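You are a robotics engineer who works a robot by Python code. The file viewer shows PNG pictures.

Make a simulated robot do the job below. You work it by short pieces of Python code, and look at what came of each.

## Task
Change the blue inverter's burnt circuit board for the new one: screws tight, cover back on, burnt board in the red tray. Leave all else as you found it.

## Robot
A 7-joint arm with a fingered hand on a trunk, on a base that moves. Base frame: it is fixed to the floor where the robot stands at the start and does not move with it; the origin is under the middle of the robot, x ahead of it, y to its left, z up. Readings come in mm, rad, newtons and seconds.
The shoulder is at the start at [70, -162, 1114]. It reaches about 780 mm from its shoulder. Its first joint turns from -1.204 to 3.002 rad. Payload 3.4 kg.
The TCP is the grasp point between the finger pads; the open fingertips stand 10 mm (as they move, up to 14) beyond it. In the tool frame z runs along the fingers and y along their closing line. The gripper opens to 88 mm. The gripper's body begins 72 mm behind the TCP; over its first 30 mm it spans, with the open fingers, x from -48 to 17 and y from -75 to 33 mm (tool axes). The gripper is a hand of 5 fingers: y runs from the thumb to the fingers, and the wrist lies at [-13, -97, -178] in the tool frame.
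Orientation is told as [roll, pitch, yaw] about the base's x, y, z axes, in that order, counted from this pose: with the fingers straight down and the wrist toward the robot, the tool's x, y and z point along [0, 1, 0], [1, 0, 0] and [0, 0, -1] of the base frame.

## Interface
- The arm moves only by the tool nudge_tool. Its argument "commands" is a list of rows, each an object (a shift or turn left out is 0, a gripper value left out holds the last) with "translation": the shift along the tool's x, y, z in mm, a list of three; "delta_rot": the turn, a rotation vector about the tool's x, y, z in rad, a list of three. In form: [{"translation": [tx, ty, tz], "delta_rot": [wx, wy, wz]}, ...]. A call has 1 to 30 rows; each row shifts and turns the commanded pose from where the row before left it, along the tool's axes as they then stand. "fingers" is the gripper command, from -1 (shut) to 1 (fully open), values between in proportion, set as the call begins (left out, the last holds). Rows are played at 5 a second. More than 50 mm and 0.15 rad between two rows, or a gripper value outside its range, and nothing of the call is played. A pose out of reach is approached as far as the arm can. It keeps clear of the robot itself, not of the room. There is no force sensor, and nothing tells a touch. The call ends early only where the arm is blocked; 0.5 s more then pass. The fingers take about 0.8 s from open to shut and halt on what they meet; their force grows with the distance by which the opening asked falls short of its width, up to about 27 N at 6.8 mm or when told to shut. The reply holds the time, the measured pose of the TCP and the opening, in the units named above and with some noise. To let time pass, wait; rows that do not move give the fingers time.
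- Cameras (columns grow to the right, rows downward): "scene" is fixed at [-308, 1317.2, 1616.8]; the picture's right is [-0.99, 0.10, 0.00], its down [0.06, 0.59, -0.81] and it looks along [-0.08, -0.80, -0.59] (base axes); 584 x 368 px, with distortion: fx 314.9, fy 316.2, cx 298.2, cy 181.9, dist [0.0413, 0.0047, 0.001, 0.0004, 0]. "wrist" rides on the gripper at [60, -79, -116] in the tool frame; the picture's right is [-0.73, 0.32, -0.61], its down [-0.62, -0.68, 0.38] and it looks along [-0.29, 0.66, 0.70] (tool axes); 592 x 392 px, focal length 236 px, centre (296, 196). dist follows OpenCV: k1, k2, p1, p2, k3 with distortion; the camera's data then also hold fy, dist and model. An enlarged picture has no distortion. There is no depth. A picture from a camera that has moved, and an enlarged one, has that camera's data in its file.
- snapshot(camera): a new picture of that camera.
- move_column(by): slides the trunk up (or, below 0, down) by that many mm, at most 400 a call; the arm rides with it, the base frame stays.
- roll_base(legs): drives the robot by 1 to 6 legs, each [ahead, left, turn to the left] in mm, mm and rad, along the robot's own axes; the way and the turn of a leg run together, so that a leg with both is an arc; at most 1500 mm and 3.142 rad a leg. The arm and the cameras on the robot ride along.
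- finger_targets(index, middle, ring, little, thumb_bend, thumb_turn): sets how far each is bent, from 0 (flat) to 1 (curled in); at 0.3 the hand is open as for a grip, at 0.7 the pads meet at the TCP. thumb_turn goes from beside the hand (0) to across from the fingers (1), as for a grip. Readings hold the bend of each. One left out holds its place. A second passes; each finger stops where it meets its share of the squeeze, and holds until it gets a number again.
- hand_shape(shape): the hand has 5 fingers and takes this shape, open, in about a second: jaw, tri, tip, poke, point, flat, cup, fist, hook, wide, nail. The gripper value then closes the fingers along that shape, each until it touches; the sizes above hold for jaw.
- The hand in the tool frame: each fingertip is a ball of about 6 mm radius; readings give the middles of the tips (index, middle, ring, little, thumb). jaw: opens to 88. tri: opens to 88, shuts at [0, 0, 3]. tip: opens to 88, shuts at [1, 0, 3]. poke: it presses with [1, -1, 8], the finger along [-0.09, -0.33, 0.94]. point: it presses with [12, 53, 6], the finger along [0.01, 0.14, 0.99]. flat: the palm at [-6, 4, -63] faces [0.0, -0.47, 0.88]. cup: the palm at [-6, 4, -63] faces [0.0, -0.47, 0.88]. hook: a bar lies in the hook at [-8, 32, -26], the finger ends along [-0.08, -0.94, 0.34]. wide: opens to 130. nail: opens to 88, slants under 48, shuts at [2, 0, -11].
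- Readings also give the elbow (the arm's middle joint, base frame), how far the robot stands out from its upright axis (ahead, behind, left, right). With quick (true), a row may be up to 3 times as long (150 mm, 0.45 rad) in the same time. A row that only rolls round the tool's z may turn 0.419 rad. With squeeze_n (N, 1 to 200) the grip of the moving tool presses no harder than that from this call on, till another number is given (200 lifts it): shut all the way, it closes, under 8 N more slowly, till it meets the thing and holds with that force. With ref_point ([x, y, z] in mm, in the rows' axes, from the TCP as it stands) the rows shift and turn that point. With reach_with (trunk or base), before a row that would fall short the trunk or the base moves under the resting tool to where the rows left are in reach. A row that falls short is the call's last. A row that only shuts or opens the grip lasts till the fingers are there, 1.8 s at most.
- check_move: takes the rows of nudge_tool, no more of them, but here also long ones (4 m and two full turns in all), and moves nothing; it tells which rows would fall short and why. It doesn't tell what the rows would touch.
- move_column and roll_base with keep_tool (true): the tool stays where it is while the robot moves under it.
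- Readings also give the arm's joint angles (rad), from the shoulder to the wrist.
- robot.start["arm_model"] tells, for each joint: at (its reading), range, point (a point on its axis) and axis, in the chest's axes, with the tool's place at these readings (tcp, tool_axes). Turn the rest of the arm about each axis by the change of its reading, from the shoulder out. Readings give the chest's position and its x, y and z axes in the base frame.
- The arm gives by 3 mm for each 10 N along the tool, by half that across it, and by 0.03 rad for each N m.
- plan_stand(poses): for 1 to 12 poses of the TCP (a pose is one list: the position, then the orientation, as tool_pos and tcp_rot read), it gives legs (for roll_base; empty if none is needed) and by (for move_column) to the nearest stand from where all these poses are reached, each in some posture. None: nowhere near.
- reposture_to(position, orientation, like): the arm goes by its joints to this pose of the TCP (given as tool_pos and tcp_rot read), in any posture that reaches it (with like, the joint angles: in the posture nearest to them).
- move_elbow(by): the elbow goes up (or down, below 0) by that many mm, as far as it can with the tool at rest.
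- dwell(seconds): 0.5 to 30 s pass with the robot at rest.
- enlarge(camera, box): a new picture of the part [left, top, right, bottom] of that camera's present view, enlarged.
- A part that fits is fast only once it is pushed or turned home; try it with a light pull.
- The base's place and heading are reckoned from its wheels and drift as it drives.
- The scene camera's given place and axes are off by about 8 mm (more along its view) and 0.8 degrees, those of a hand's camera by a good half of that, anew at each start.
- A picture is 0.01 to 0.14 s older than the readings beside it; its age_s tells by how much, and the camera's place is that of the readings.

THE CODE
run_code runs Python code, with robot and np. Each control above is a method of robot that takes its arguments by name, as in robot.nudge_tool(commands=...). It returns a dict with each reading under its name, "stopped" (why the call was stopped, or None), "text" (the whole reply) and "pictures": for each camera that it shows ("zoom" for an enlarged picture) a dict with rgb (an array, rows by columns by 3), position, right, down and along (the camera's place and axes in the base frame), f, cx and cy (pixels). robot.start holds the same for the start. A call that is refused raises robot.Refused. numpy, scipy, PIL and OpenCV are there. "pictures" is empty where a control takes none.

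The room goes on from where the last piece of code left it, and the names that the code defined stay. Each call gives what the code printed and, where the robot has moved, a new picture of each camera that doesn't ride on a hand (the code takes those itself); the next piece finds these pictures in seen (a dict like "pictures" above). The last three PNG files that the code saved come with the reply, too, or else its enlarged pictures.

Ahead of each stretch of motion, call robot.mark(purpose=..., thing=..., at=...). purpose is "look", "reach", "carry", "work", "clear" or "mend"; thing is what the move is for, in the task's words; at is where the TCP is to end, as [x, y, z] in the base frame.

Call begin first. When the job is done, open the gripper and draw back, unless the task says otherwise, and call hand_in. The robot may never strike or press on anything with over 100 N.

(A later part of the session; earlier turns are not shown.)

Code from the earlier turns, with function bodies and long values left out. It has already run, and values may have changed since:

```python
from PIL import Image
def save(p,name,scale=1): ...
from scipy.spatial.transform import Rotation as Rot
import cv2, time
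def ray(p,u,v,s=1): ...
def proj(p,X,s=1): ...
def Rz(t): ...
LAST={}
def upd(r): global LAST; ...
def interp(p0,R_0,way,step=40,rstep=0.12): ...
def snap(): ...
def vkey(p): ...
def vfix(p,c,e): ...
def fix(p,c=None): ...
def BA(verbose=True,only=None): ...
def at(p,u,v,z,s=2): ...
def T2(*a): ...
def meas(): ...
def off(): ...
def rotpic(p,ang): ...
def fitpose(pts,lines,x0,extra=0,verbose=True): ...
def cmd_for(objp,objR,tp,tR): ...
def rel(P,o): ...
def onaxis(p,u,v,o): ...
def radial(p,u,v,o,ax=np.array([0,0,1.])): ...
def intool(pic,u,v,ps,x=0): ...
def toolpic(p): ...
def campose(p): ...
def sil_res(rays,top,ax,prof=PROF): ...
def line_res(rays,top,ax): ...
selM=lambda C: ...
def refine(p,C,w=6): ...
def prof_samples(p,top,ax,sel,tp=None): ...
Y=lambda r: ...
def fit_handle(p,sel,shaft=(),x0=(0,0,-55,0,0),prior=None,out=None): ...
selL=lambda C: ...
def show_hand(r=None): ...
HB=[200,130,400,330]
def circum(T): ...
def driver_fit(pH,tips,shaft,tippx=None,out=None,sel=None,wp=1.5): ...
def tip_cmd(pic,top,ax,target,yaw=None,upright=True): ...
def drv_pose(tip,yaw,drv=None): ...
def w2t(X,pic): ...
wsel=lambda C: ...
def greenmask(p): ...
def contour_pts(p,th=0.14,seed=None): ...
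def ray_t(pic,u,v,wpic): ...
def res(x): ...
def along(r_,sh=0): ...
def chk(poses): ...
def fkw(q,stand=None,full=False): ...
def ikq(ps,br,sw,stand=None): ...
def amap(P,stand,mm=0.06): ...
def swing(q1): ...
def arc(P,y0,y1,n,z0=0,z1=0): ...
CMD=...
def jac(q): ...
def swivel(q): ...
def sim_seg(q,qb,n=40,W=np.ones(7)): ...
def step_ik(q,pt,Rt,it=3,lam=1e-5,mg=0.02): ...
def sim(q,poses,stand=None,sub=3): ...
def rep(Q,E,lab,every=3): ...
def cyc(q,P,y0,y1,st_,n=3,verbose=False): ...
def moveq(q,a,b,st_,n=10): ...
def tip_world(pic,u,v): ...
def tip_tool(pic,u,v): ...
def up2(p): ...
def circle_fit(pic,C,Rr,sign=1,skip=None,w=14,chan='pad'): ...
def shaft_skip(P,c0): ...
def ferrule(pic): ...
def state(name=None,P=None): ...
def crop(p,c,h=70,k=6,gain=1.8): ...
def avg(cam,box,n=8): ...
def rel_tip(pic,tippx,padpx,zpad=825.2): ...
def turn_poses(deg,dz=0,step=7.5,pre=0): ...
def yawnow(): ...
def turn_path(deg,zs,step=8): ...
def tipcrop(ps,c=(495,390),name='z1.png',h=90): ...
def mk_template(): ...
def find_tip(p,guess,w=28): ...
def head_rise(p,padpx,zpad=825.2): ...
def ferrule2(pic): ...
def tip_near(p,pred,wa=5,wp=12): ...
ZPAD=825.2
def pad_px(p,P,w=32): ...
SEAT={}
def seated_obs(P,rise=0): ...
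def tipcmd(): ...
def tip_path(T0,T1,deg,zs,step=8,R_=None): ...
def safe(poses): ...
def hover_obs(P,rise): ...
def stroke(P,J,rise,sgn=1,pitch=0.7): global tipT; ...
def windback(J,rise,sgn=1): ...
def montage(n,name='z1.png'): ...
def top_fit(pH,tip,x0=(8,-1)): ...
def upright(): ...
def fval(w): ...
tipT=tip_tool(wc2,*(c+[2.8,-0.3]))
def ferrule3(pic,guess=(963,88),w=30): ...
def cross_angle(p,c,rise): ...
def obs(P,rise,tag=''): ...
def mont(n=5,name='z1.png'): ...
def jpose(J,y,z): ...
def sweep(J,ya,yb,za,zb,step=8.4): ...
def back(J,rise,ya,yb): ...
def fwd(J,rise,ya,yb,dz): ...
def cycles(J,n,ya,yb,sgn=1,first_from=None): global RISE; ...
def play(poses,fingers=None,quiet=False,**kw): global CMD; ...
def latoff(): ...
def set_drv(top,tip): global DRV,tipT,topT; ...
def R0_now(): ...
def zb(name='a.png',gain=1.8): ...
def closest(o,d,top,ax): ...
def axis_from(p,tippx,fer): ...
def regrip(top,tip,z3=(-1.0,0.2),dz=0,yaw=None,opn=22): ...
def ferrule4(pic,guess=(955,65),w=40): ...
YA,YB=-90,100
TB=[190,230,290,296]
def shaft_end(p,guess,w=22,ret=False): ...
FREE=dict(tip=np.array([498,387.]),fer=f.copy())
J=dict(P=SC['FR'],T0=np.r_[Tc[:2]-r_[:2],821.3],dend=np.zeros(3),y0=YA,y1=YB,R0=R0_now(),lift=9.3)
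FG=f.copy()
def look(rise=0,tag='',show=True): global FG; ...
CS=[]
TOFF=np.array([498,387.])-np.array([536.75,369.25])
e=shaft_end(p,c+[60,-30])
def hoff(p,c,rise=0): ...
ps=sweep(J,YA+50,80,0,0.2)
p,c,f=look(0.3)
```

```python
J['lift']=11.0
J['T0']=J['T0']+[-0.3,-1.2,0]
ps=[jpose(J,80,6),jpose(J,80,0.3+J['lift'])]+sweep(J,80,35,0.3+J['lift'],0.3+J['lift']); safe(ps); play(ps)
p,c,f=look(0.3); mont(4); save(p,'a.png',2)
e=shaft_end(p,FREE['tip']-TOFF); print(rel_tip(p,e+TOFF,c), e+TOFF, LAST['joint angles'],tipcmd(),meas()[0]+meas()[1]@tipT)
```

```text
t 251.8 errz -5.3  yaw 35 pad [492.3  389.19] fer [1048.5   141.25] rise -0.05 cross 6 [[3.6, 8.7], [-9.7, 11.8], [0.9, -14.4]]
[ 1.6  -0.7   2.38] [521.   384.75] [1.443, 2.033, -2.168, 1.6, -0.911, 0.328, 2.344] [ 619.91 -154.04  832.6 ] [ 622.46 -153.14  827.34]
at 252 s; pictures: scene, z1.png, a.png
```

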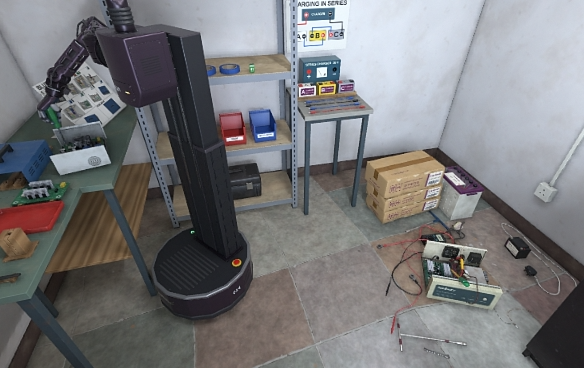

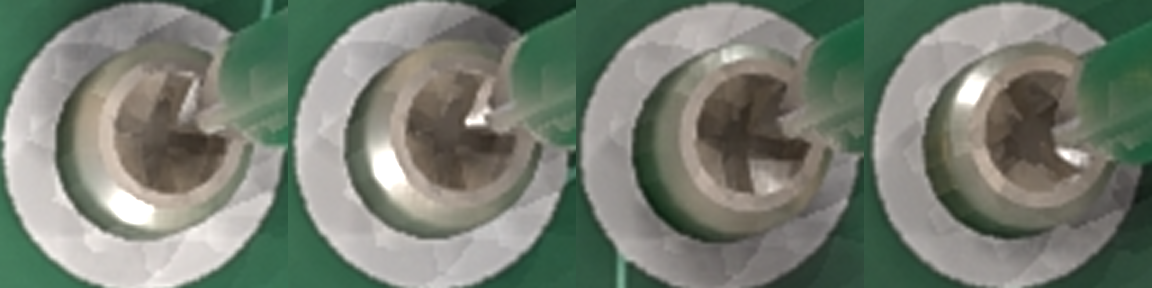

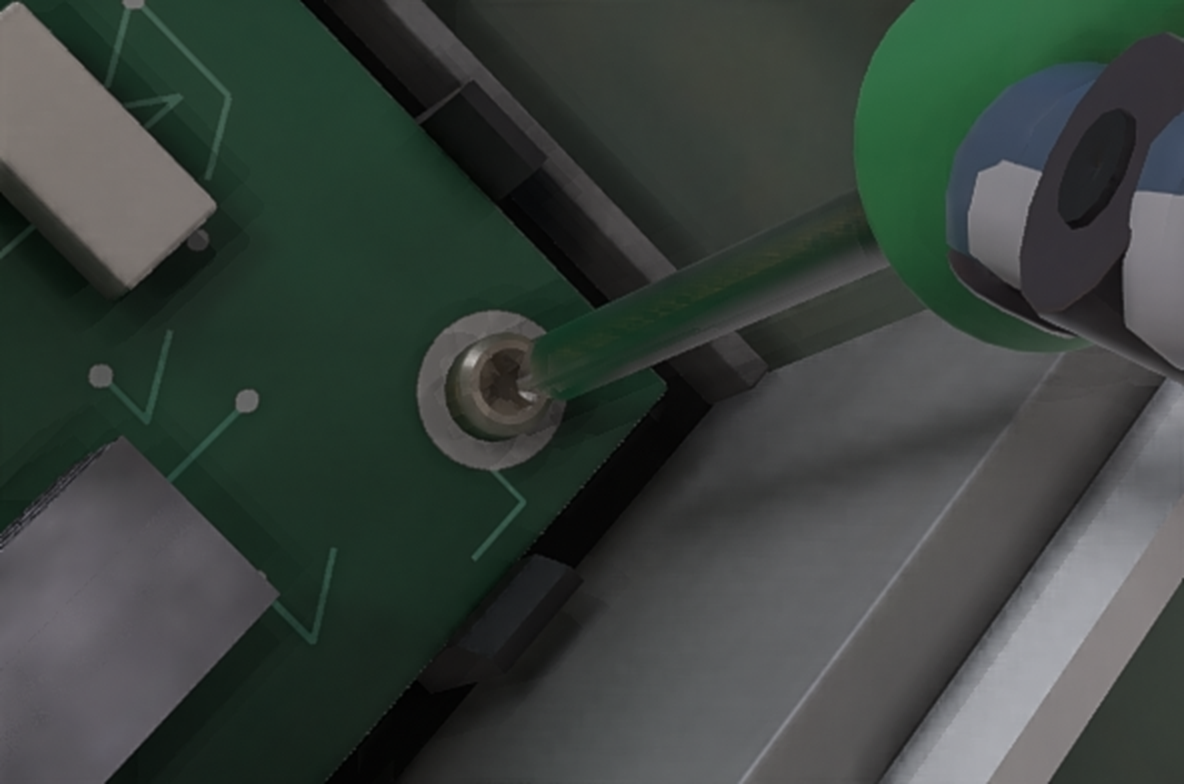

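```python
TD=265.0
J['T0']=J['T0']+[-0.6,0.3,0]
ps=sweep(J,35,YA,0.3+J['lift'],0.3+J['lift']); safe(ps); play(ps)
p,c,f=look(0.3); mont(5)
e=shaft_end(p,FREE['tip']-TOFF+[10,0]); print(rel_tip(p,e+TOFF,c), e+TOFF, tipcmd(),meas()[0]+meas()[1]@tipT); axis_from(p,e+TOFF,f)
Image.fromarray(crop(p,c,h=100,k=7)).save('a.png')
```

```text
t 255.4 errz -5.6  yaw -90 pad [473.66 357.41] fer [1049.25  142.25] rise 0.40 cross 9 [[3.6, 8.7], [-9.0, 11.8], [0.9, -14.4]]
[-3.18  1.48  4.19] [510.5 383. ] [ 619.31 -153.74  832.6 ] [ 621.04 -153.36  827.  ]
tip [ -8.06   5.74 118.14] top [ -1.25  -3.5  -71.51] z3 [-3.93  0.13] t 180.2
at 255 s; pictures: scene, z1.png, a.png
```

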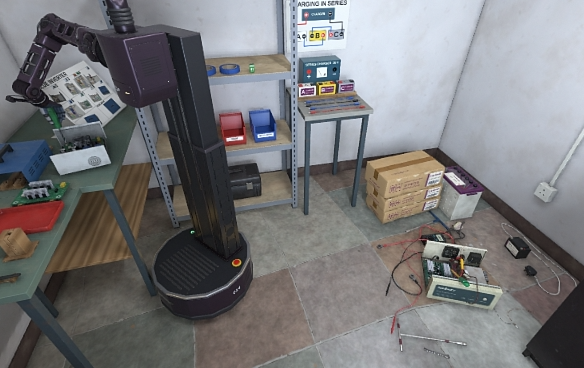

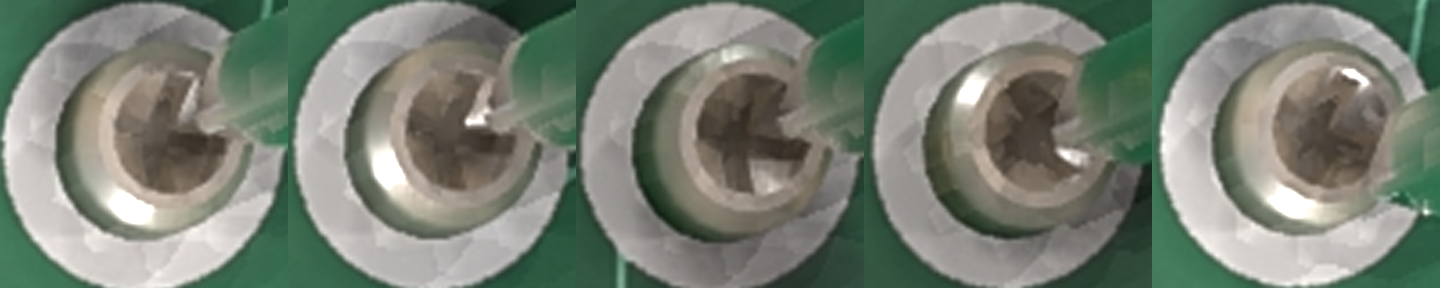

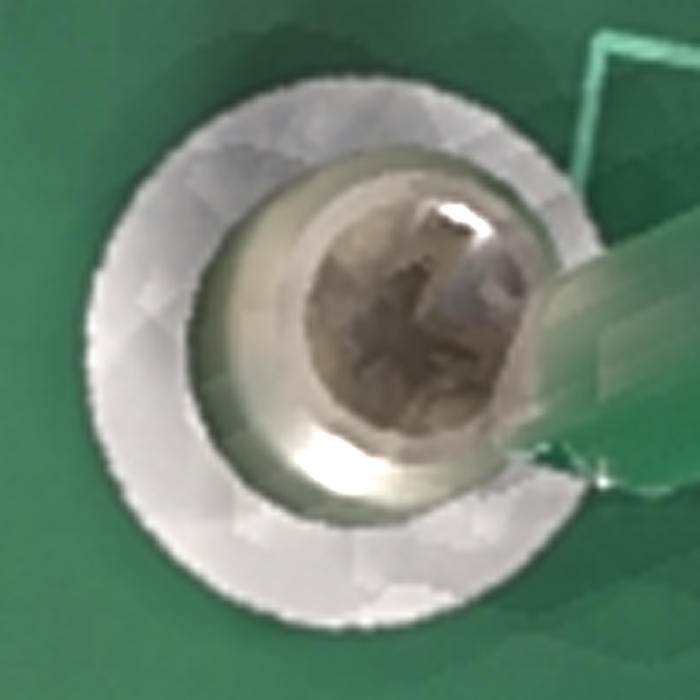

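```python
def JP_(J,y,z,xy):
    R_=Rz(np.radians(y))@J['R0']; return np.r_[xy,J['zp']+z]-R_@J['tipT'],R_
def e_press(J,y): return np.array([np.interp(y,J['ey'],J['ep'][:,k]) for k in (0,1)])
def e_free(J,y): return np.array([np.interp(y,J['ey'],J['ef'][:,k]) for k in (0,1)])
def ysteps(ya,yb,step=8.4):
    n=int(np.ceil(abs(yb-ya)/step)); return [(ya+(yb-ya)*k/n,k/n) for k in range(1,n+1)]
def stroke(J,ya,yb,land,r0,r1,extra=0):
    P=J['P'][:2]; Tp=P-e_press(J,ya); L=J['lift']
    ps=[JP_(J,ya,r0+L+0.5,land),JP_(J,ya,r0+L-3.5,land),JP_(J,ya,r0+L*0.4,(land+Tp)/2),JP_(J,ya,r0-extra,Tp),JP_(J,ya,r0-extra,Tp)]
    ps+=[JP_(J,y,r0+(r1-r0)*u-extra,P-e_press(J,y)) for y,u in ysteps(ya,yb)]
    safe(ps); return play(ps)
def wind(J,ya,yb,r):
    P=J['P'][:2]; L=J['lift']
    ps=[JP_(J,ya,r+L*0.5,P-(e_press(J,ya)+e_free(J,ya))/2),JP_(J,ya,r+L,P-e_free(J,ya))]+[JP_(J,y,r+L,P-e_free(J,y)) for y,u in ysteps(ya,yb)]
    safe(ps); return play(ps)
def tipnow(p,f):
    g=FREE['tip']+1.4*(f-FREE['fer']); return shaft_end(p,g-TOFF,w=18)+TOFF
def aim(J,p,c,f,y):
    """landing command from the picture at the lifted start of a stroke"""
    t=tipnow(p,f); r_=rel_tip(p,t,c); FREE.update(tip=t,fer=f.copy())
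    now=(CMD[0]+CMD[1]@J['tipT'])[:2]; land=now-0.85*r_[:2]
    print('  tip',t,'rel',r_,'land',land,'z3',end=' '); axis_from(p,t,f); return land,r_
J.update(zp=821.3,tipT=tipT.copy(),lift=12.0,ey=np.array([-90,-40,80,100.]),ep=np.array([[2.1,-1.2],[3.3,-1.8],[4.8,0.4],[4.8,0.6]]),ef=np.array([[1.5,0.3],[2,-0.3],[3,-1],[3,-1]]))
FREE.update(tip=e+TOFF,fer=f.copy()); PITCH=0.75; RISE=0.35; YB=95
land=np.array([622.2,-155.4])
def cycle(J,land,ya,yb,sgn=1,extra=0):
    global RISE
    d=abs(yb-ya)/360*PITCH*sgn
    stroke(J,ya,yb,land,RISE,RISE+d,extra); RISE+=d
    p=avg('wrist',TB,2); f=ferrule4(p,guess=FG,w=25); print(' end fer',f,'err',(meas()[0]+meas()[1]@J['tipT'])[:2]-J['P'][:2]); CS.append(crop(p,FREE['tip']+1.4*(f-FREE['fer'])-[8,-5],h=80,k=3.6))
    wind(J,yb,ya,RISE); p,c,f=look(RISE,'RISE %.2f'%RISE)
    return aim(J,p,c,f,ya)
CS=[]
land,r_=cycle(J,land,YA,YB)
if np.linalg.norm(r_[:2])<4.5: land,r_=cycle(J,land,YA,YB)
mont(4)
```

```text
t 261.5 errz 2.6 end fer [1053.    144.75] err [-2.26  1.83]
 t 267.0 errz -6.7 RISE 0.74 yaw -90 pad [500.75 391.16] fer [1063.25  143.5 ] rise 0.40 cross 85 [[4.1, 8.3], [-9.3, 11.2], [2.2, -12.1]]
  tip [529.1  378.25] rel [-0.75 -1.07  3.82] land [ 622.87 -154.6 ] z3 tip [ -9.12   6.76 117.46] top [ -1.47  -4.18 -72.07] z3 [-4.5   0.15] t 180.0
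 t 273.1 errz 1.3 end fer [1062.5   149.75] err [-3.09  1.14]
 t 278.4 errz -6.8 RISE 1.12 yaw -90 pad [497.06 399.22] fer [1069.    142.75] rise 0.80 cross 79 [[4.0, 7.9], [-8.6, 10.2], [4.5, -11.2]]
  tip [531.65 369.45] rel [-0.   -1.96  5.8 ] land [ 622.24 -153.84] z3 tip [ -8.86   7.45 117.26] top [ -2.24  -4.51 -72.25] z3 [-4.87  0.24] t 180.0
at 278 s; pictures: scene, z1.png
```

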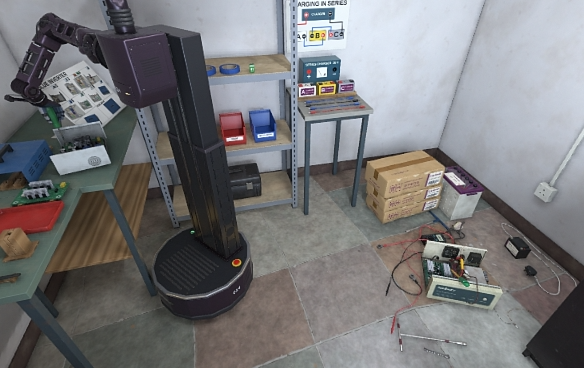

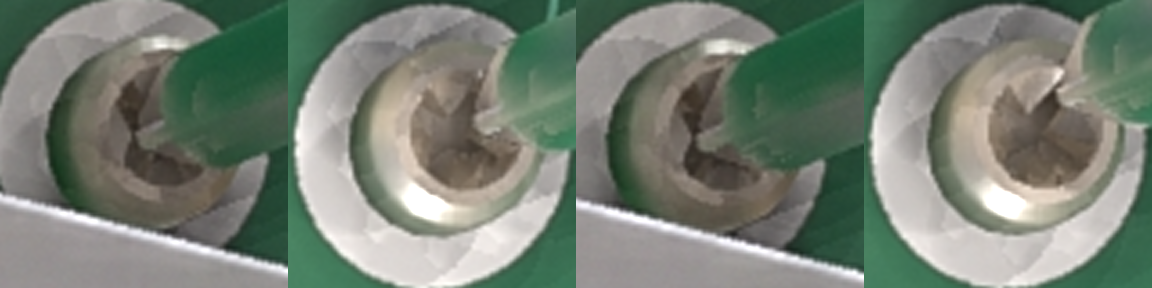

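```python
show_hand()
pH=avg('wrist',HB,4); save(pH,'c.png',2)
s=avg('scene',[15,85,95,135],8); save(s,'b.png',2)
```

```text
bend [0.7, 0.67, 0.7, 0.7, 0.63, 0.99] tips [[4.0, 7.9, 2.0], [-8.6, 10.2, 2.3], [-22.9, 6.1, 0.2], [-35.4, 8.2, -10.3], [4.5, -11.2, 0.8]] w 12.0
at 278 s; pictures: c.png, b.png
```

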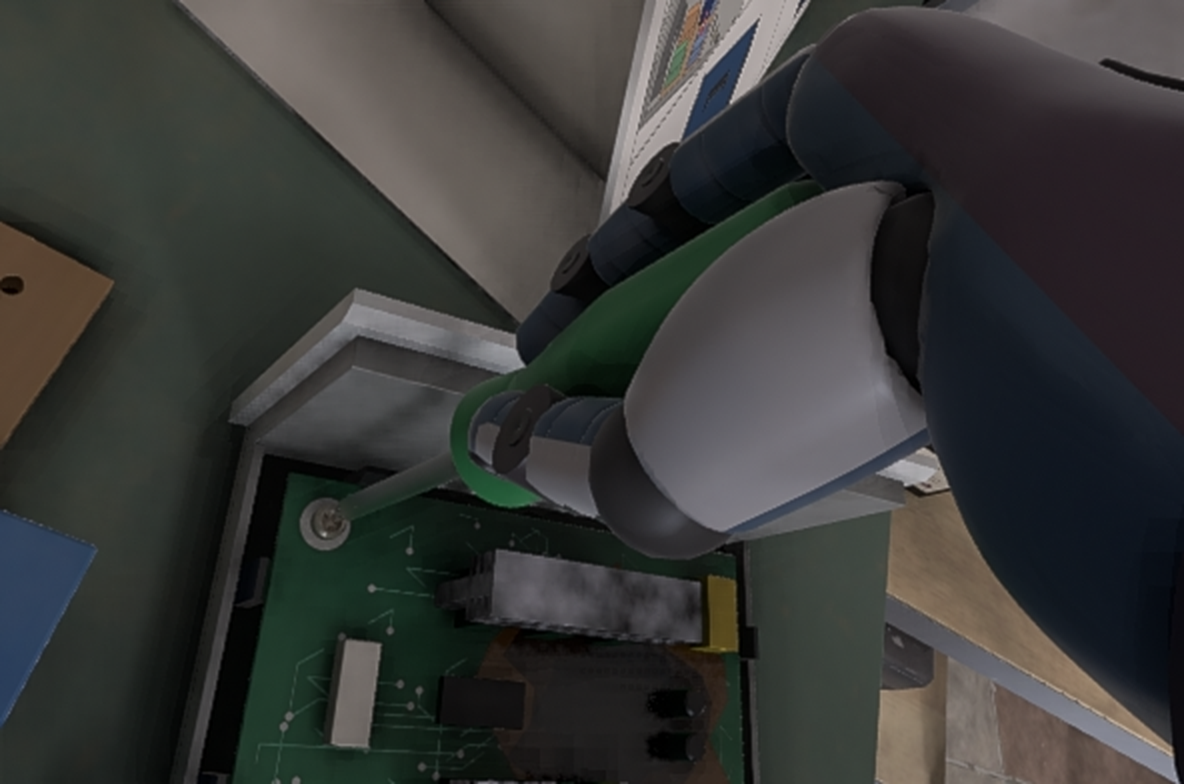

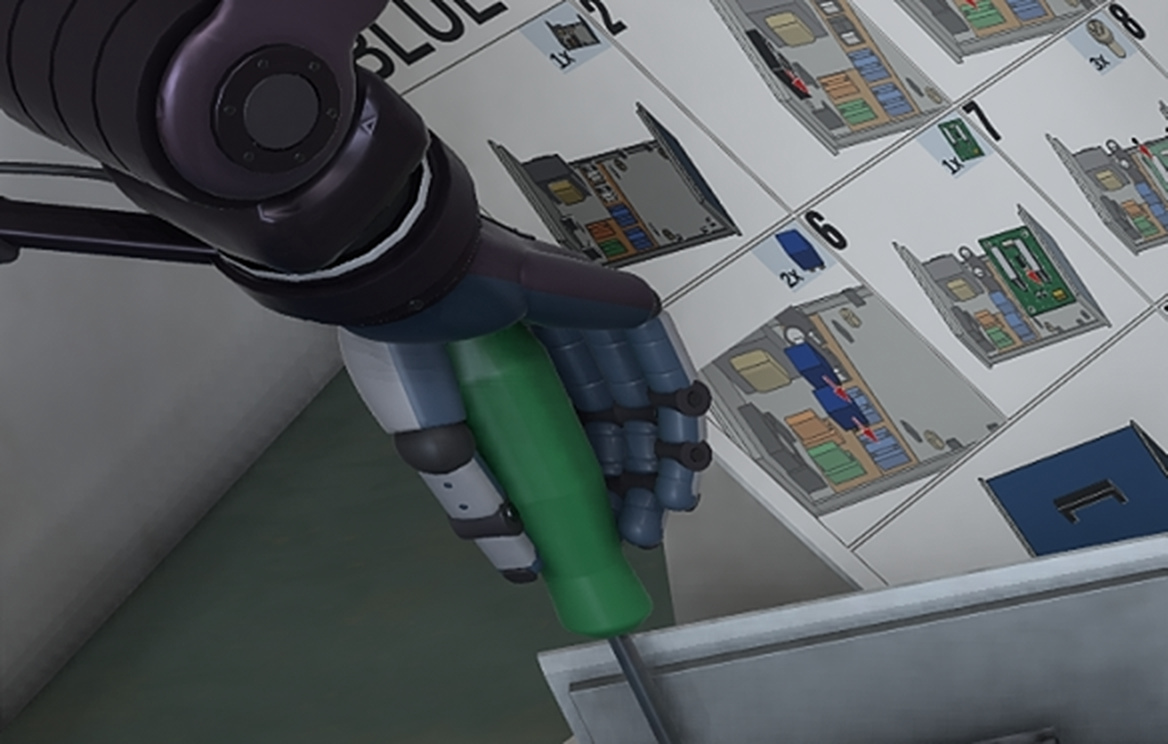

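```python
P=J['P'][:2]; Tp=P-e_press(J,YA); L=J['lift']; r0=RISE
top,tip=axis_from(SEAT['pic'],FREE['tip'],FREE['fer'])
Tp=land+[0.3,1.0]
ps=[JP_(J,YA,r0+L+0.5,land),JP_(J,YA,r0+L-3.5,land),JP_(J,YA,r0+L*0.4,(land+Tp)/2),JP_(J,YA,r0+2,Tp),JP_(J,YA,r0+2,Tp)]
safe(ps); play(ps); p,c,f=look(RISE); t=tipnow(p,f); print(t-c, rel_tip(p,t,c)); Image.fromarray(crop(p,c,h=100,k=7)).save('a.png')
```

```text
tip [ -8.86   7.45 117.26] top [ -2.24  -4.51 -72.25] z3 [-4.87  0.24] t 180.0
 t 279.7 errz -0.1  yaw -90 pad [523.91 382.68] fer [1072.5   144.75] rise 0.60 cross 88 [[5.1, 8.0], [-8.6, 10.2], [4.5, -11.2]]
[ 3.39 -2.43] [0.13 0.07 1.23]
at 280 s; pictures: scene, a.png
```

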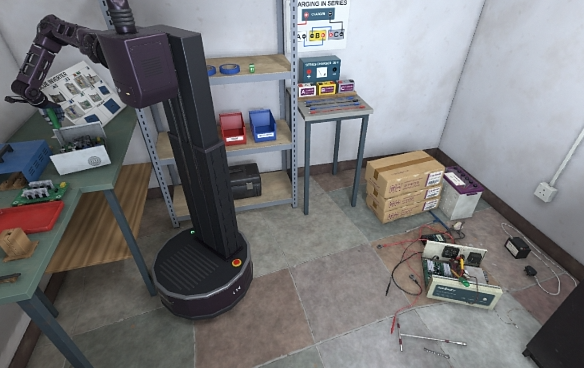

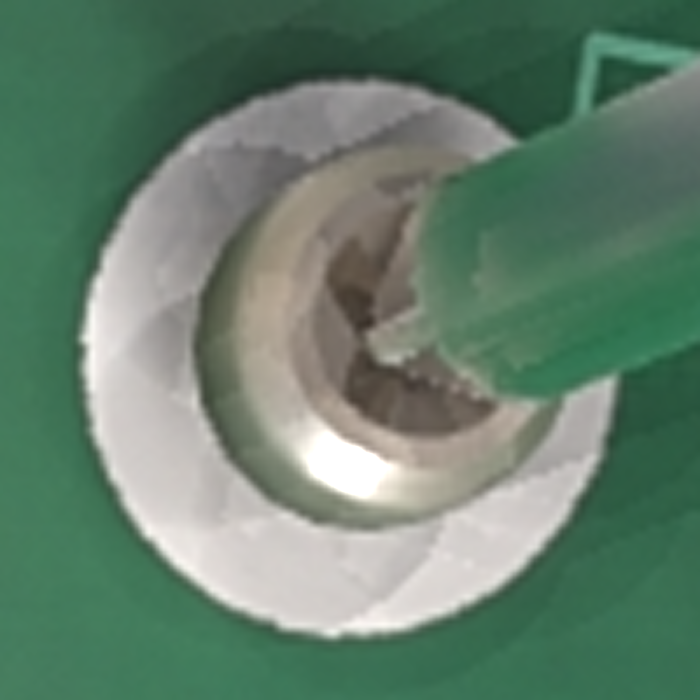

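```python
top,tip=axis_from(p,t,f)
robot.mark(purpose='mend',thing='green screwdriver',at=[float(x) for x in CMD[0]])
r=upd(robot.finger_targets(index=0.59,middle=0.61,thumb_bend=0.55,thumb_turn=1.0)); show_hand()
T=CMD[0]+CMD[1]@tip
z3=(0.3,0.5); ax=np.array([z3[0]-top[0],z3[1]-top[1],3-top[2]]); ax/=np.linalg.norm(ax)
set_drv(top,top+190*ax); Pn=drv_pose(T,YA); print(tipT,Pn[0]-CMD[0])
play(interp(*CMD,[Pn],step=5,rstep=0.03)); show_hand()
p=avg('wrist',TB,4); save(p,'a.png',2); print(proj(toolpic(p),tipT,2))
```

```text
tip [ -9.09   6.55 117.55] top [ -2.75  -3.26 -72.09] z3 [-5.26  0.62] t 180.4
 bend [0.59, 0.61, 0.7, 0.7, 0.55, 1.0] tips [[5.9, 18.5, 2.7], [-10.0, 17.3, 2.1], [-22.9, 6.1, 0.2], [-35.4, 8.2, -10.3], [-0.3, -22.4, 2.4]] w 26.8
[  4.95   6.24 117.51] [-5.22 -1.08 -0.24]
 t 282.0 errz -0.8 bend [0.59, 0.61, 0.7, 0.7, 0.59, 1.0] tips [[5.9, 18.5, 2.7], [-10.0, 17.3, 2.1], [-22.9, 6.1, 0.2], [-35.4, 8.2, -10.3], [-0.5, -25.6, 2.4]] w 29.0
[396.43 295.12]
at 282 s; pictures: scene, a.png
```

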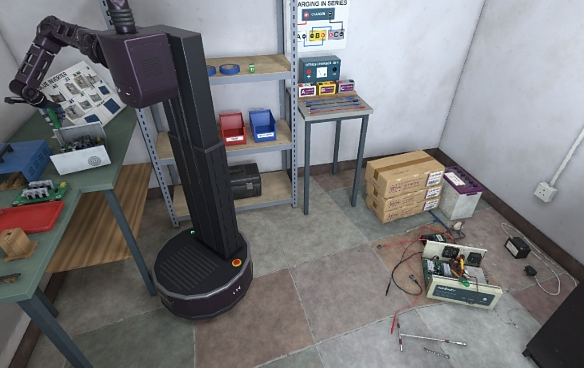

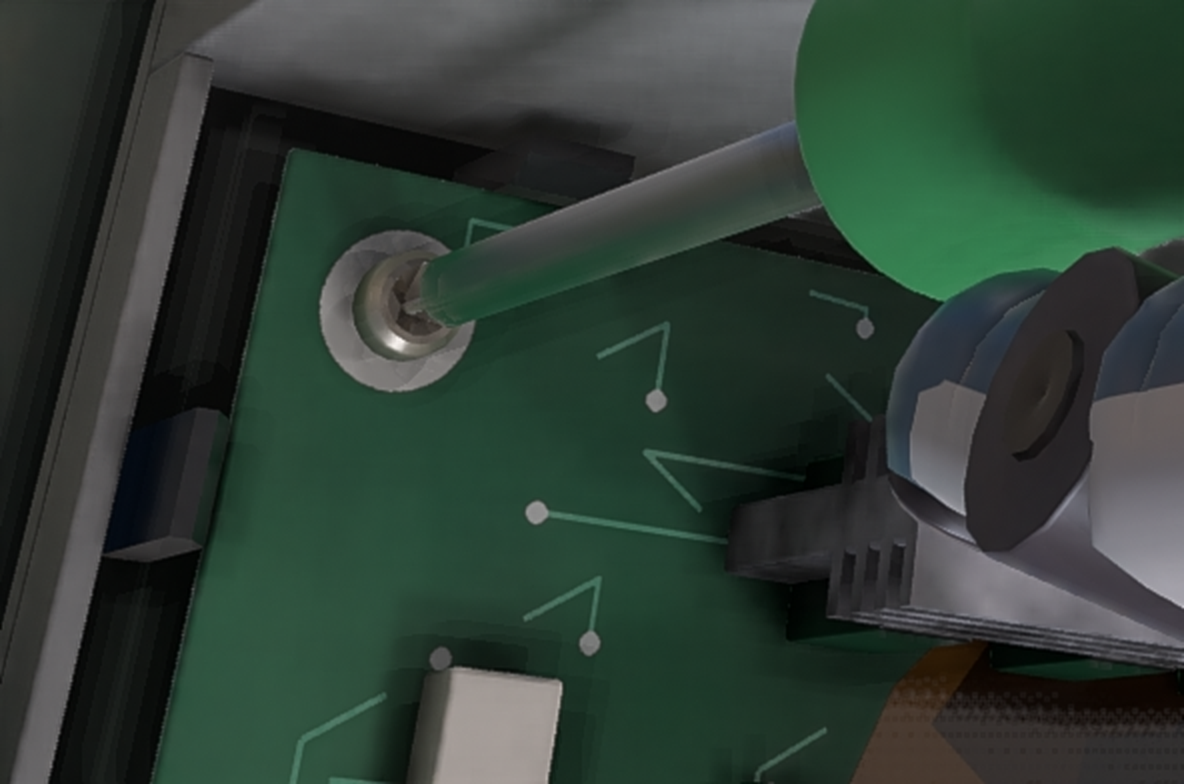

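```python
f=ferrule4(p,guess=(990,92)); c,_,_=pad_px(p,J['P'],w=45); print(f,c); axis_from(p,c+[5,-3],f)
r=upd(robot.finger_targets(index=0.655,middle=0.69,thumb_bend=0.68)); show_hand()
FG=f; p,c,f=look(RISE); axis_from(p,c+[5,-3],f); save(p,'a.png',2)
pH=avg('wrist',HB,4); save(pH,'c.png',2)
s=avg('scene',[15,85,95,135],8); save(s,'b.png',2)
```

```text
[988.5   95.25] [398.32 310.57]
tip [  3.18   6.83 120.5 ] top [ -4.13  -1.67 -69.17] z3 [-1.34  1.56] t 181.4
 bend [0.63, 0.63, 0.7, 0.7, 0.68, 1.0] tips [[6.4, 12.3, 3.8], [-9.2, 10.5, 6.0], [-22.9, 6.1, 0.2], [-35.4, 8.2, -10.3], [-2.6, -15.7, 3.6]] w 15.0
  yaw -90 pad [370.63 299.48] fer [975.75  78.  ] rise 0.50 cross 86 [[6.4, 12.3], [-9.2, 10.5], [-2.6, -15.7]]
tip [  5.66   6.52 121.16] top [ -4.52   0.33 -68.47] z3 [-0.68  2.66] t 182.1
at 283 s; pictures: scene, a.png, c.png, b.png
```

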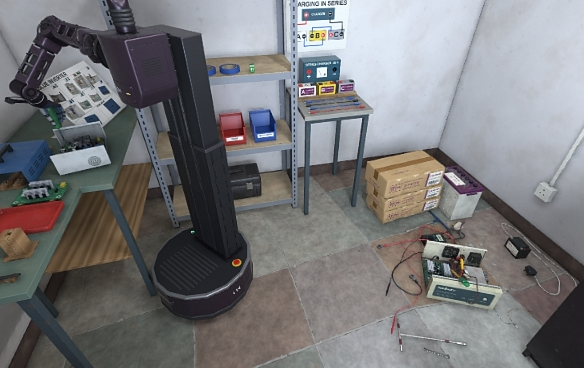

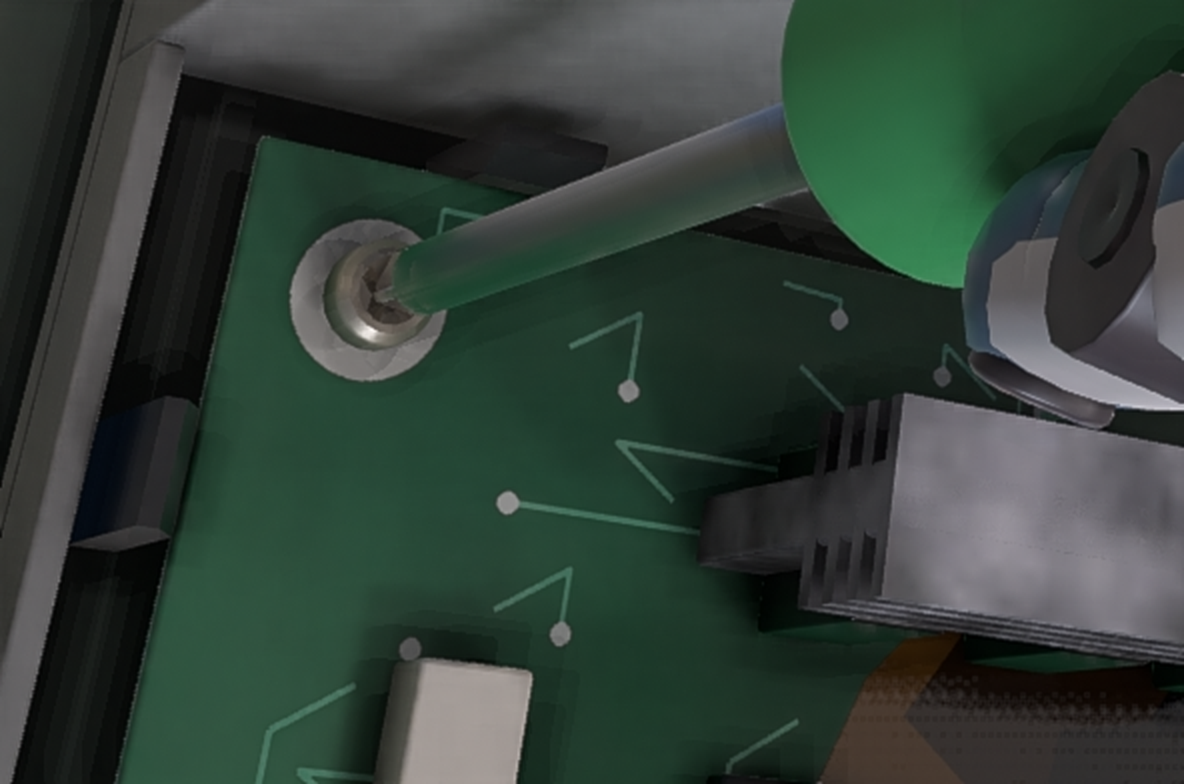

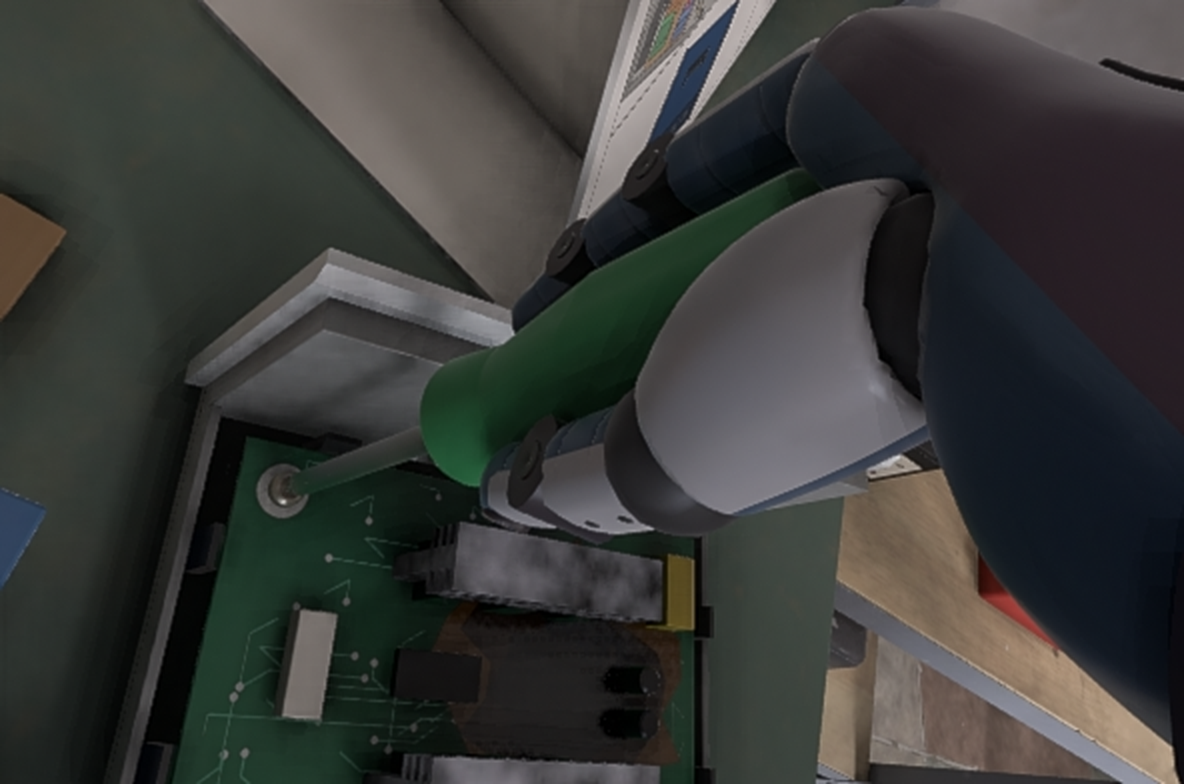

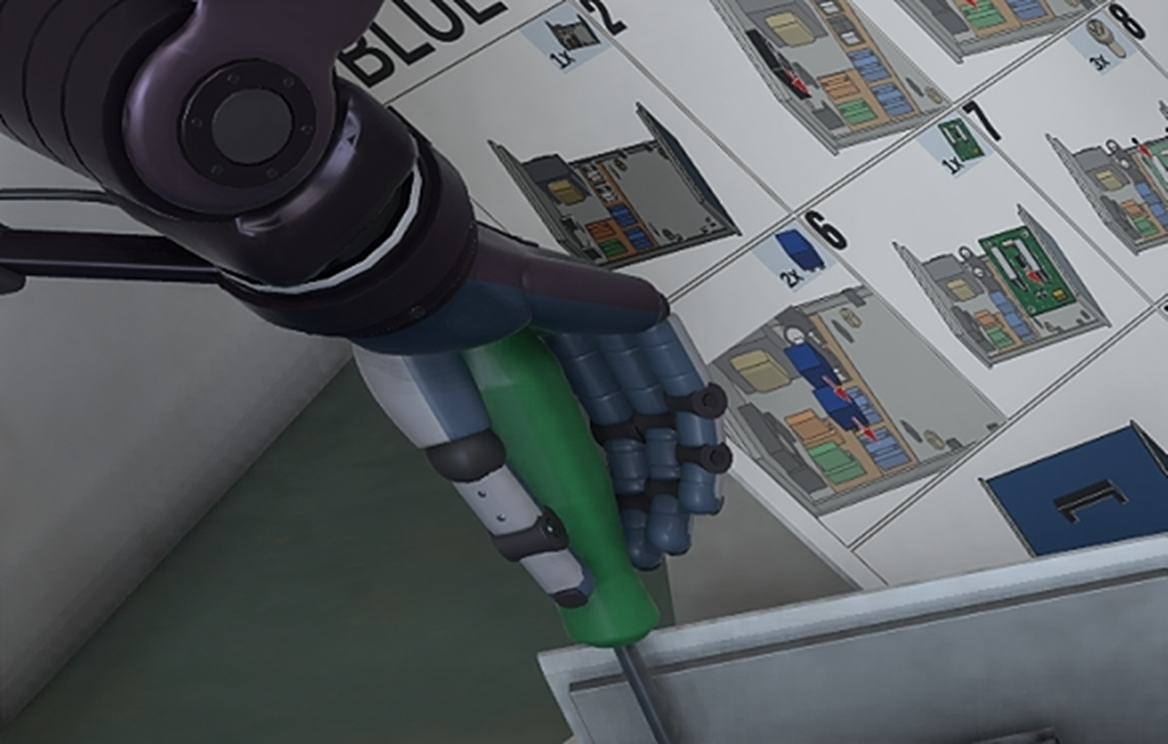

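```python
top,tip=axis_from(p,c+[5,-3],f); set_drv(top,tip); J['R0']=R0_now(); J['tipT']=tipT.copy()
FREE.update(tip=c+[5,-3],fer=f.copy()); print(tipcmd(),meas()[0]+meas()[1]@tipT, J['P'][:2]-e_press(J,YA))
def shaft_end(p,guess,w=22,ret=False):
    a=cv2.GaussianBlur(up2(p),(0,0),1.0); a=np.sqrt(np.maximum(a,0))*12
    u=FG-np.array(guess); u=u/np.linalg.norm(u); v=np.array([-u[1],u[0]]); Rr=33.0
    Ls=np.arange(8,150,4.); P1=np.array([u*l-v*(Rr+l*0.034) for l in Ls]); P2=np.array([u*l+v*(Rr+l*0.034) for l in Ls])
    th=np.radians(np.r_[np.arange(-80,-15,5.),np.arange(25,85,5.)]); Na=np.array([-u*np.cos(t)+v*np.sin(t) for t in th]); Pa=Na*Rr
    parts=[(P1,np.tile(v,(len(Ls),1)),1),(P2,np.tile(v,(len(Ls),1)),1),(Pa,Na,1.2)]
    def score(O):
        s=0
        for P,N,wt in parts:
            X=(O[:,None,:]+P[None]).astype(np.float32); N=N.astype(np.float32); g=lambda Y: cv2.remap(a,Y[...,0],Y[...,1],cv2.INTER_LINEAR)
            s=s+wt*np.sqrt(np.minimum(np.linalg.norm(g(X+1.5*N)-g(X-1.5*N),axis=2),30)).mean(1)
        return s
    g_=np.arange(-w,w+1,1.); O=np.array(guess,float)+np.array([(x,y) for x in g_ for y in g_]); o=O[score(O).argmax()]
    g_=np.arange(-1,1.01,.25); O=o+np.array([(x,y) for x in g_ for y in g_]); o=O[score(O).argmax()]
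    return (o,np.vstack([P1,P2,Pa])+o) if ret else o
print(tipnow(p,f),FREE['tip'])
J['ep']=np.array([[2.1,-1.2],[3.0,-1.5],[3.2,0.8],[2.8,1.2]]); J['zp']=820.3
robot.mark(purpose='work',thing='far right screw',at=[float(x) for x in JP_(J,YB,RISE,J['P'][:2])[0]])
P=J['P'][:2]; RISE=0.9; d=185/360*PITCH; T_now=tipcmd()[:2]
ps=[JP_(J,YA,RISE,(T_now+P-e_press(J,YA))/2)]+[JP_(J,y,RISE+d*u,P-e_press(J,y)) for y,u in ysteps(YA,YB)]
safe(ps); play(ps); RISE+=d; show_hand()
p=avg('wrist',TB,2); f=ferrule4(p,guess=FG,w=25); print(' end fer',f,'err',(meas()[0]+meas()[1]@J['tipT'])[:2]-J['P'][:2]); save(p,'a.png',2)
```

```text
tip [  5.66   6.52 121.16] top [ -4.52   0.33 -68.47] z3 [-0.68  2.66] t 182.1
[ 621.74 -153.98  823.28] [ 625.05 -156.33  822.96] [ 621.64 -154.01]
[375.63 296.98] [375.63 296.48]
 t 288.3 errz 1.2 bend [0.62, 0.64, 0.7, 0.7, 0.67, 1.0] tips [[2.7, 14.3, 4.5], [-9.0, 9.3, 5.1], [-22.9, 6.1, 0.2], [-35.4, 8.2, -10.3], [-0.5, -15.9, 2.9]] w 15.5
 end fer [952.5   68.25] err [3.1  3.37]
at 288 s; pictures: scene, a.png
```

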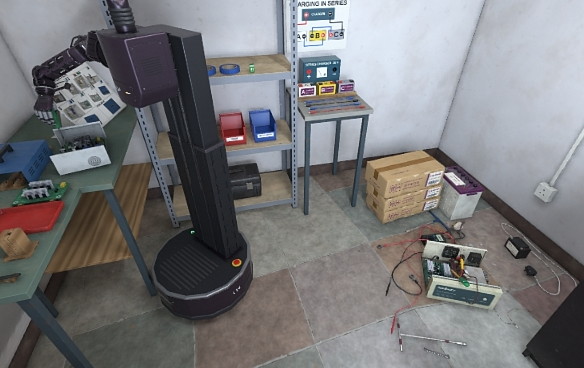

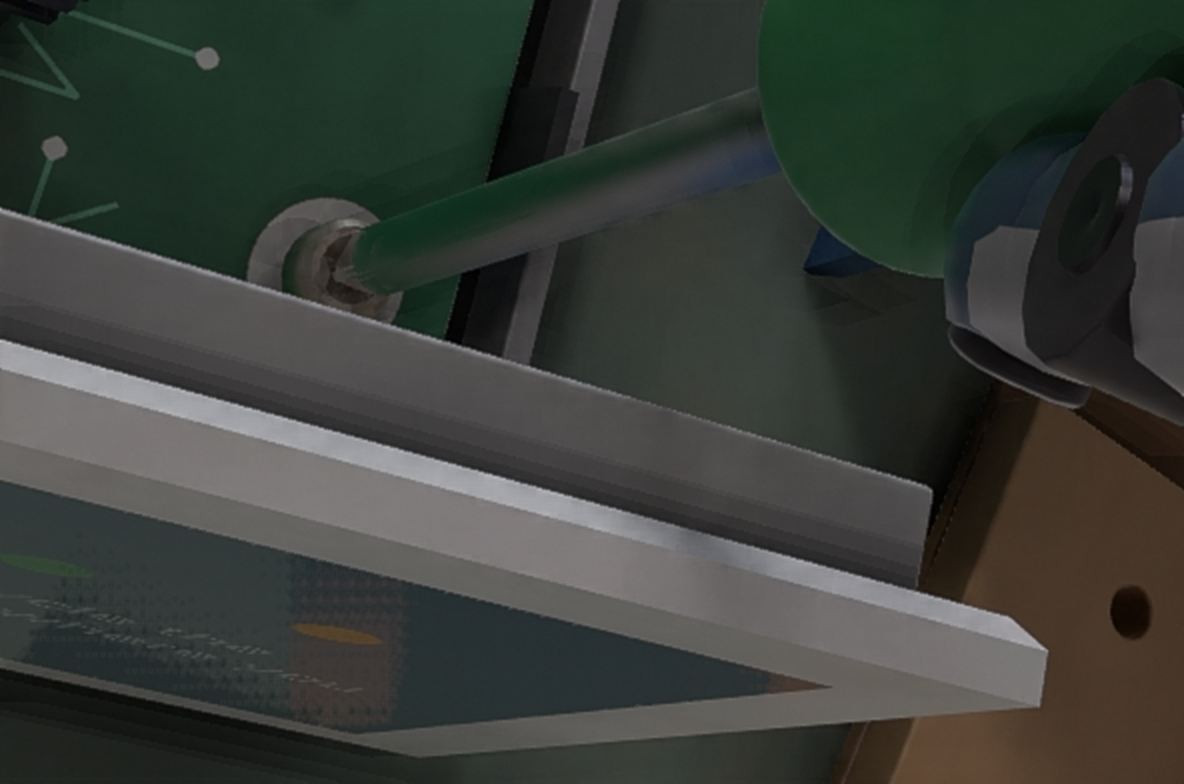

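```python
FG=f; t=shaft_end(p,np.array([335,272.])-TOFF)+TOFF; print(t); axis_from(p,t,f)
r=upd(robot.finger_targets(index=0.685,middle=0.675)); show_hand()
p=avg('wrist',TB,2); f=ferrule4(p,guess=FG,w=25); FG=f; t=shaft_end(p,t-TOFF)+TOFF; print(t,f); top,tip=axis_from(p,t,f); save(p,'a.png',2)
```

```text
[312.75 287.5 ]
tip [ 10.45   4.7  122.8 ] top [ -7.26   3.47 -66.37] z3 [-0.77  3.92] t 183.6
 bend [0.6, 0.65, 0.7, 0.7, 0.66, 1.0] tips [[7.4, 14.3, 4.3], [-10.2, 11.6, 4.2], [-22.9, 6.1, 0.2], [-35.4, 8.2, -10.3], [-2.0, -16.6, 2.9]] w 15.8
[324. 281.] [959.5  63.5]
tip [ 10.01   5.57 122.4 ] top [ -7.06   3.27 -66.82] z3 [-0.76  4.12] t 183.4
at 289 s; pictures: scene, a.png
```

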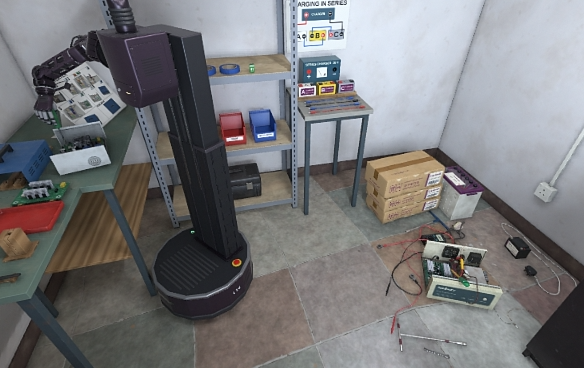

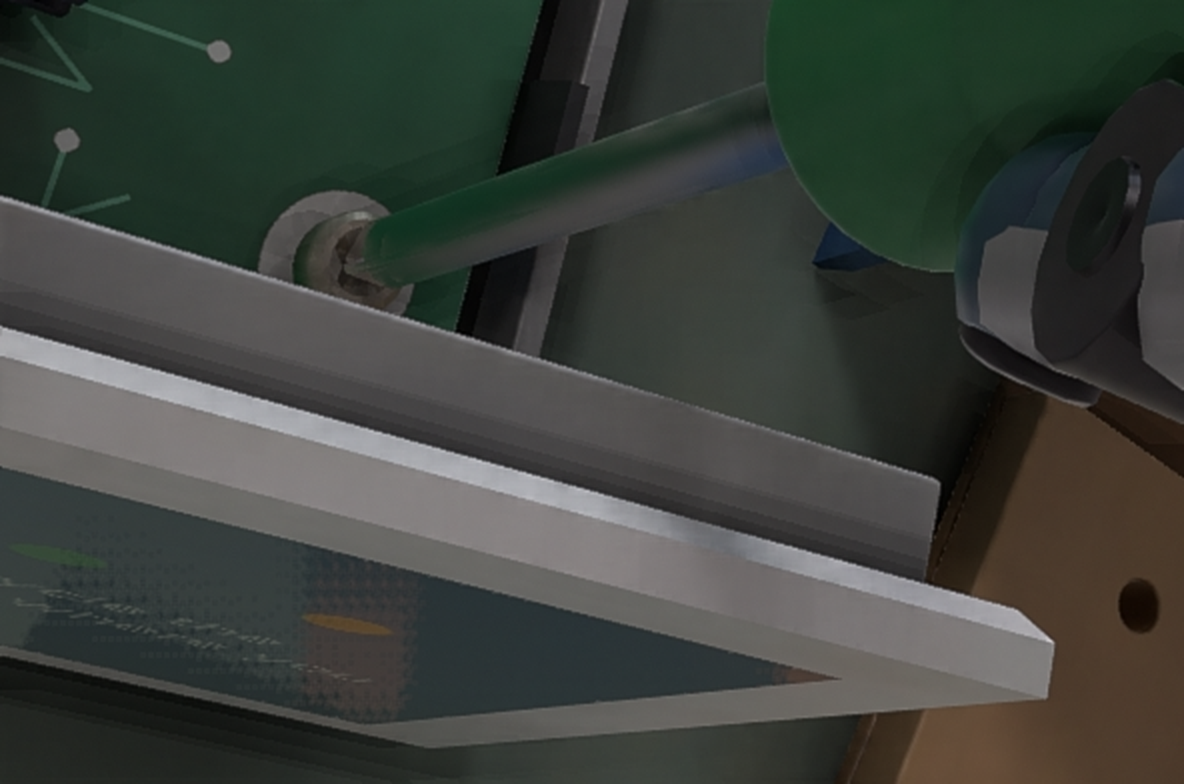

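```python
FREE.update(tip=np.array([345,265.]),fer=f.copy()); top,tip=axis_from(p,FREE['tip'],f)
def adopt(J,top,tip):
    set_drv(top,tip); J['R0']=R0_now(); J['tipT']=tipT.copy()
adopt(J,top,tip); print(tipcmd(),meas()[0]+meas()[1]@tipT)
J['lift']=13.0
wind(J,YB,YA,RISE); CS=[]; p,c,f=look(RISE,'RISE %.2f'%RISE); land,r_=aim(J,p,c,f,YA); save(p,'a.png',2); show_hand()
```

```text
tip [  9.39   7.45 121.56] top [ -5.81   0.36 -67.7 ] z3 [-0.13  3.01] t 182.4
[ 617.08 -155.72  820.95] [ 622.44 -153.45  823.54]
 t 294.9 errz -7.9 RISE 1.29 yaw -90 pad [354.19 278.46] fer [955.25  46.25] rise 1.05 cross 86 [[7.4, 14.3], [-10.2, 11.6], [-0.9, -15.6]]
  tip [341.3 240.1] rel [ 3.67 -1.06  2.86] land [ 619.12 -154.61] z3 tip [ 10.93   8.96 121.27] top [ -5.61   0.23 -67.81] z3 [0.58 3.5 ] t 182.3
 bend [0.6, 0.65, 0.7, 0.7, 0.66, 1.0] tips [[7.4, 14.3, 4.3], [-10.2, 11.6, 4.2], [-22.9, 6.1, 0.2], [-35.4, 8.2, -10.3], [-0.9, -15.6, 3.2]] w 15.5
at 295 s; pictures: scene, a.png
```

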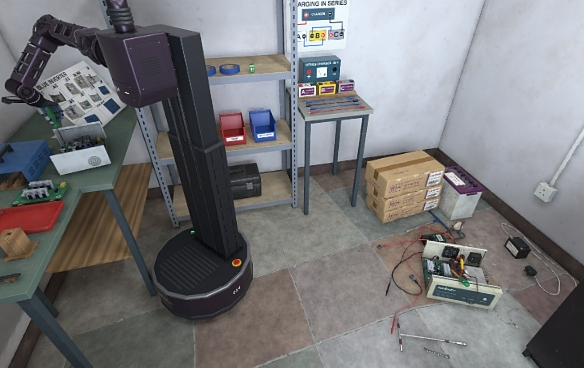

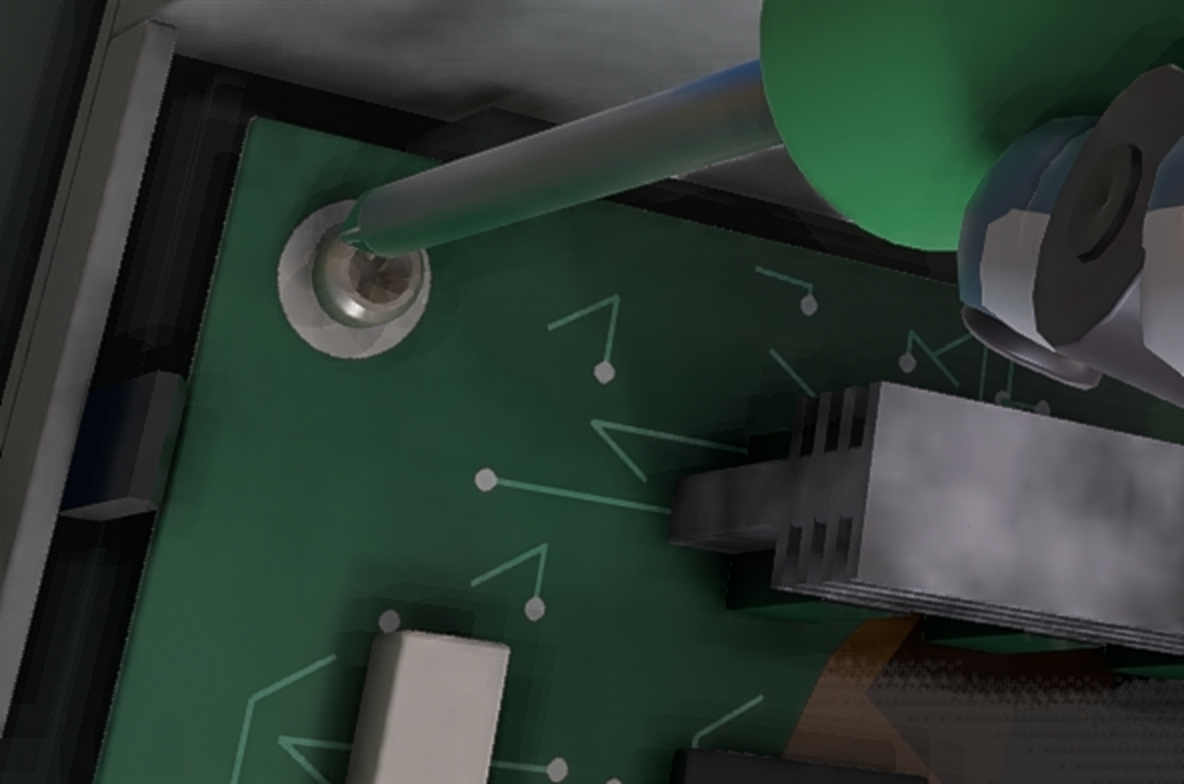

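```python
TIPZ=118.5
def tip_tool(pic,u,v):
    o,d=ray(toolpic(pic),u,v,2); return o+d*(TIPZ-o[2])/d[2]
def tip_world(pic,u,v):
    o,d=ray(toolpic(pic),u,v,2); t_=(TIPZ-o[2])/d[2]; o,d=ray(fix(pic),u,v,2); return o+d*t_
def aim(J,p,c,f,y,t=None):
    t=tipnow(p,f) if t is None else t; r_=rel_tip(p,t,c); FREE.update(tip=t,fer=f.copy())
    top,tip=axis_from(p,t,f); zold=(CMD[0]+CMD[1]@J['tipT'])[2]; adopt(J,top,tip)
    now=tipcmd(); land=now[:2]-0.9*r_[:2]
    # commanded tip height at which the bit just meets the bottom of the recess
    J['ztouch']=now[2]-(r_[2]-0.8-RISE)-RISE
    print('  rel',r_,'land err',J['P'][:2]-land,'ztouch %.1f'%J['ztouch']); return land,r_
land,r_=aim(J,p,c,f,YA)
print(LAST['chest position'])
```

```text
tip [ 11.45   7.88 118.5 ] top [ -4.1   -2.08 -70.6 ] z3 [1.96 1.79] t 178.9
  rel [ 4.38 -0.08  5.63] land err [3.14 0.77] ztouch 832.6
[70.4, 89.9, 1299.7]
at 295 s; pictures: none, as the robot has not moved
```

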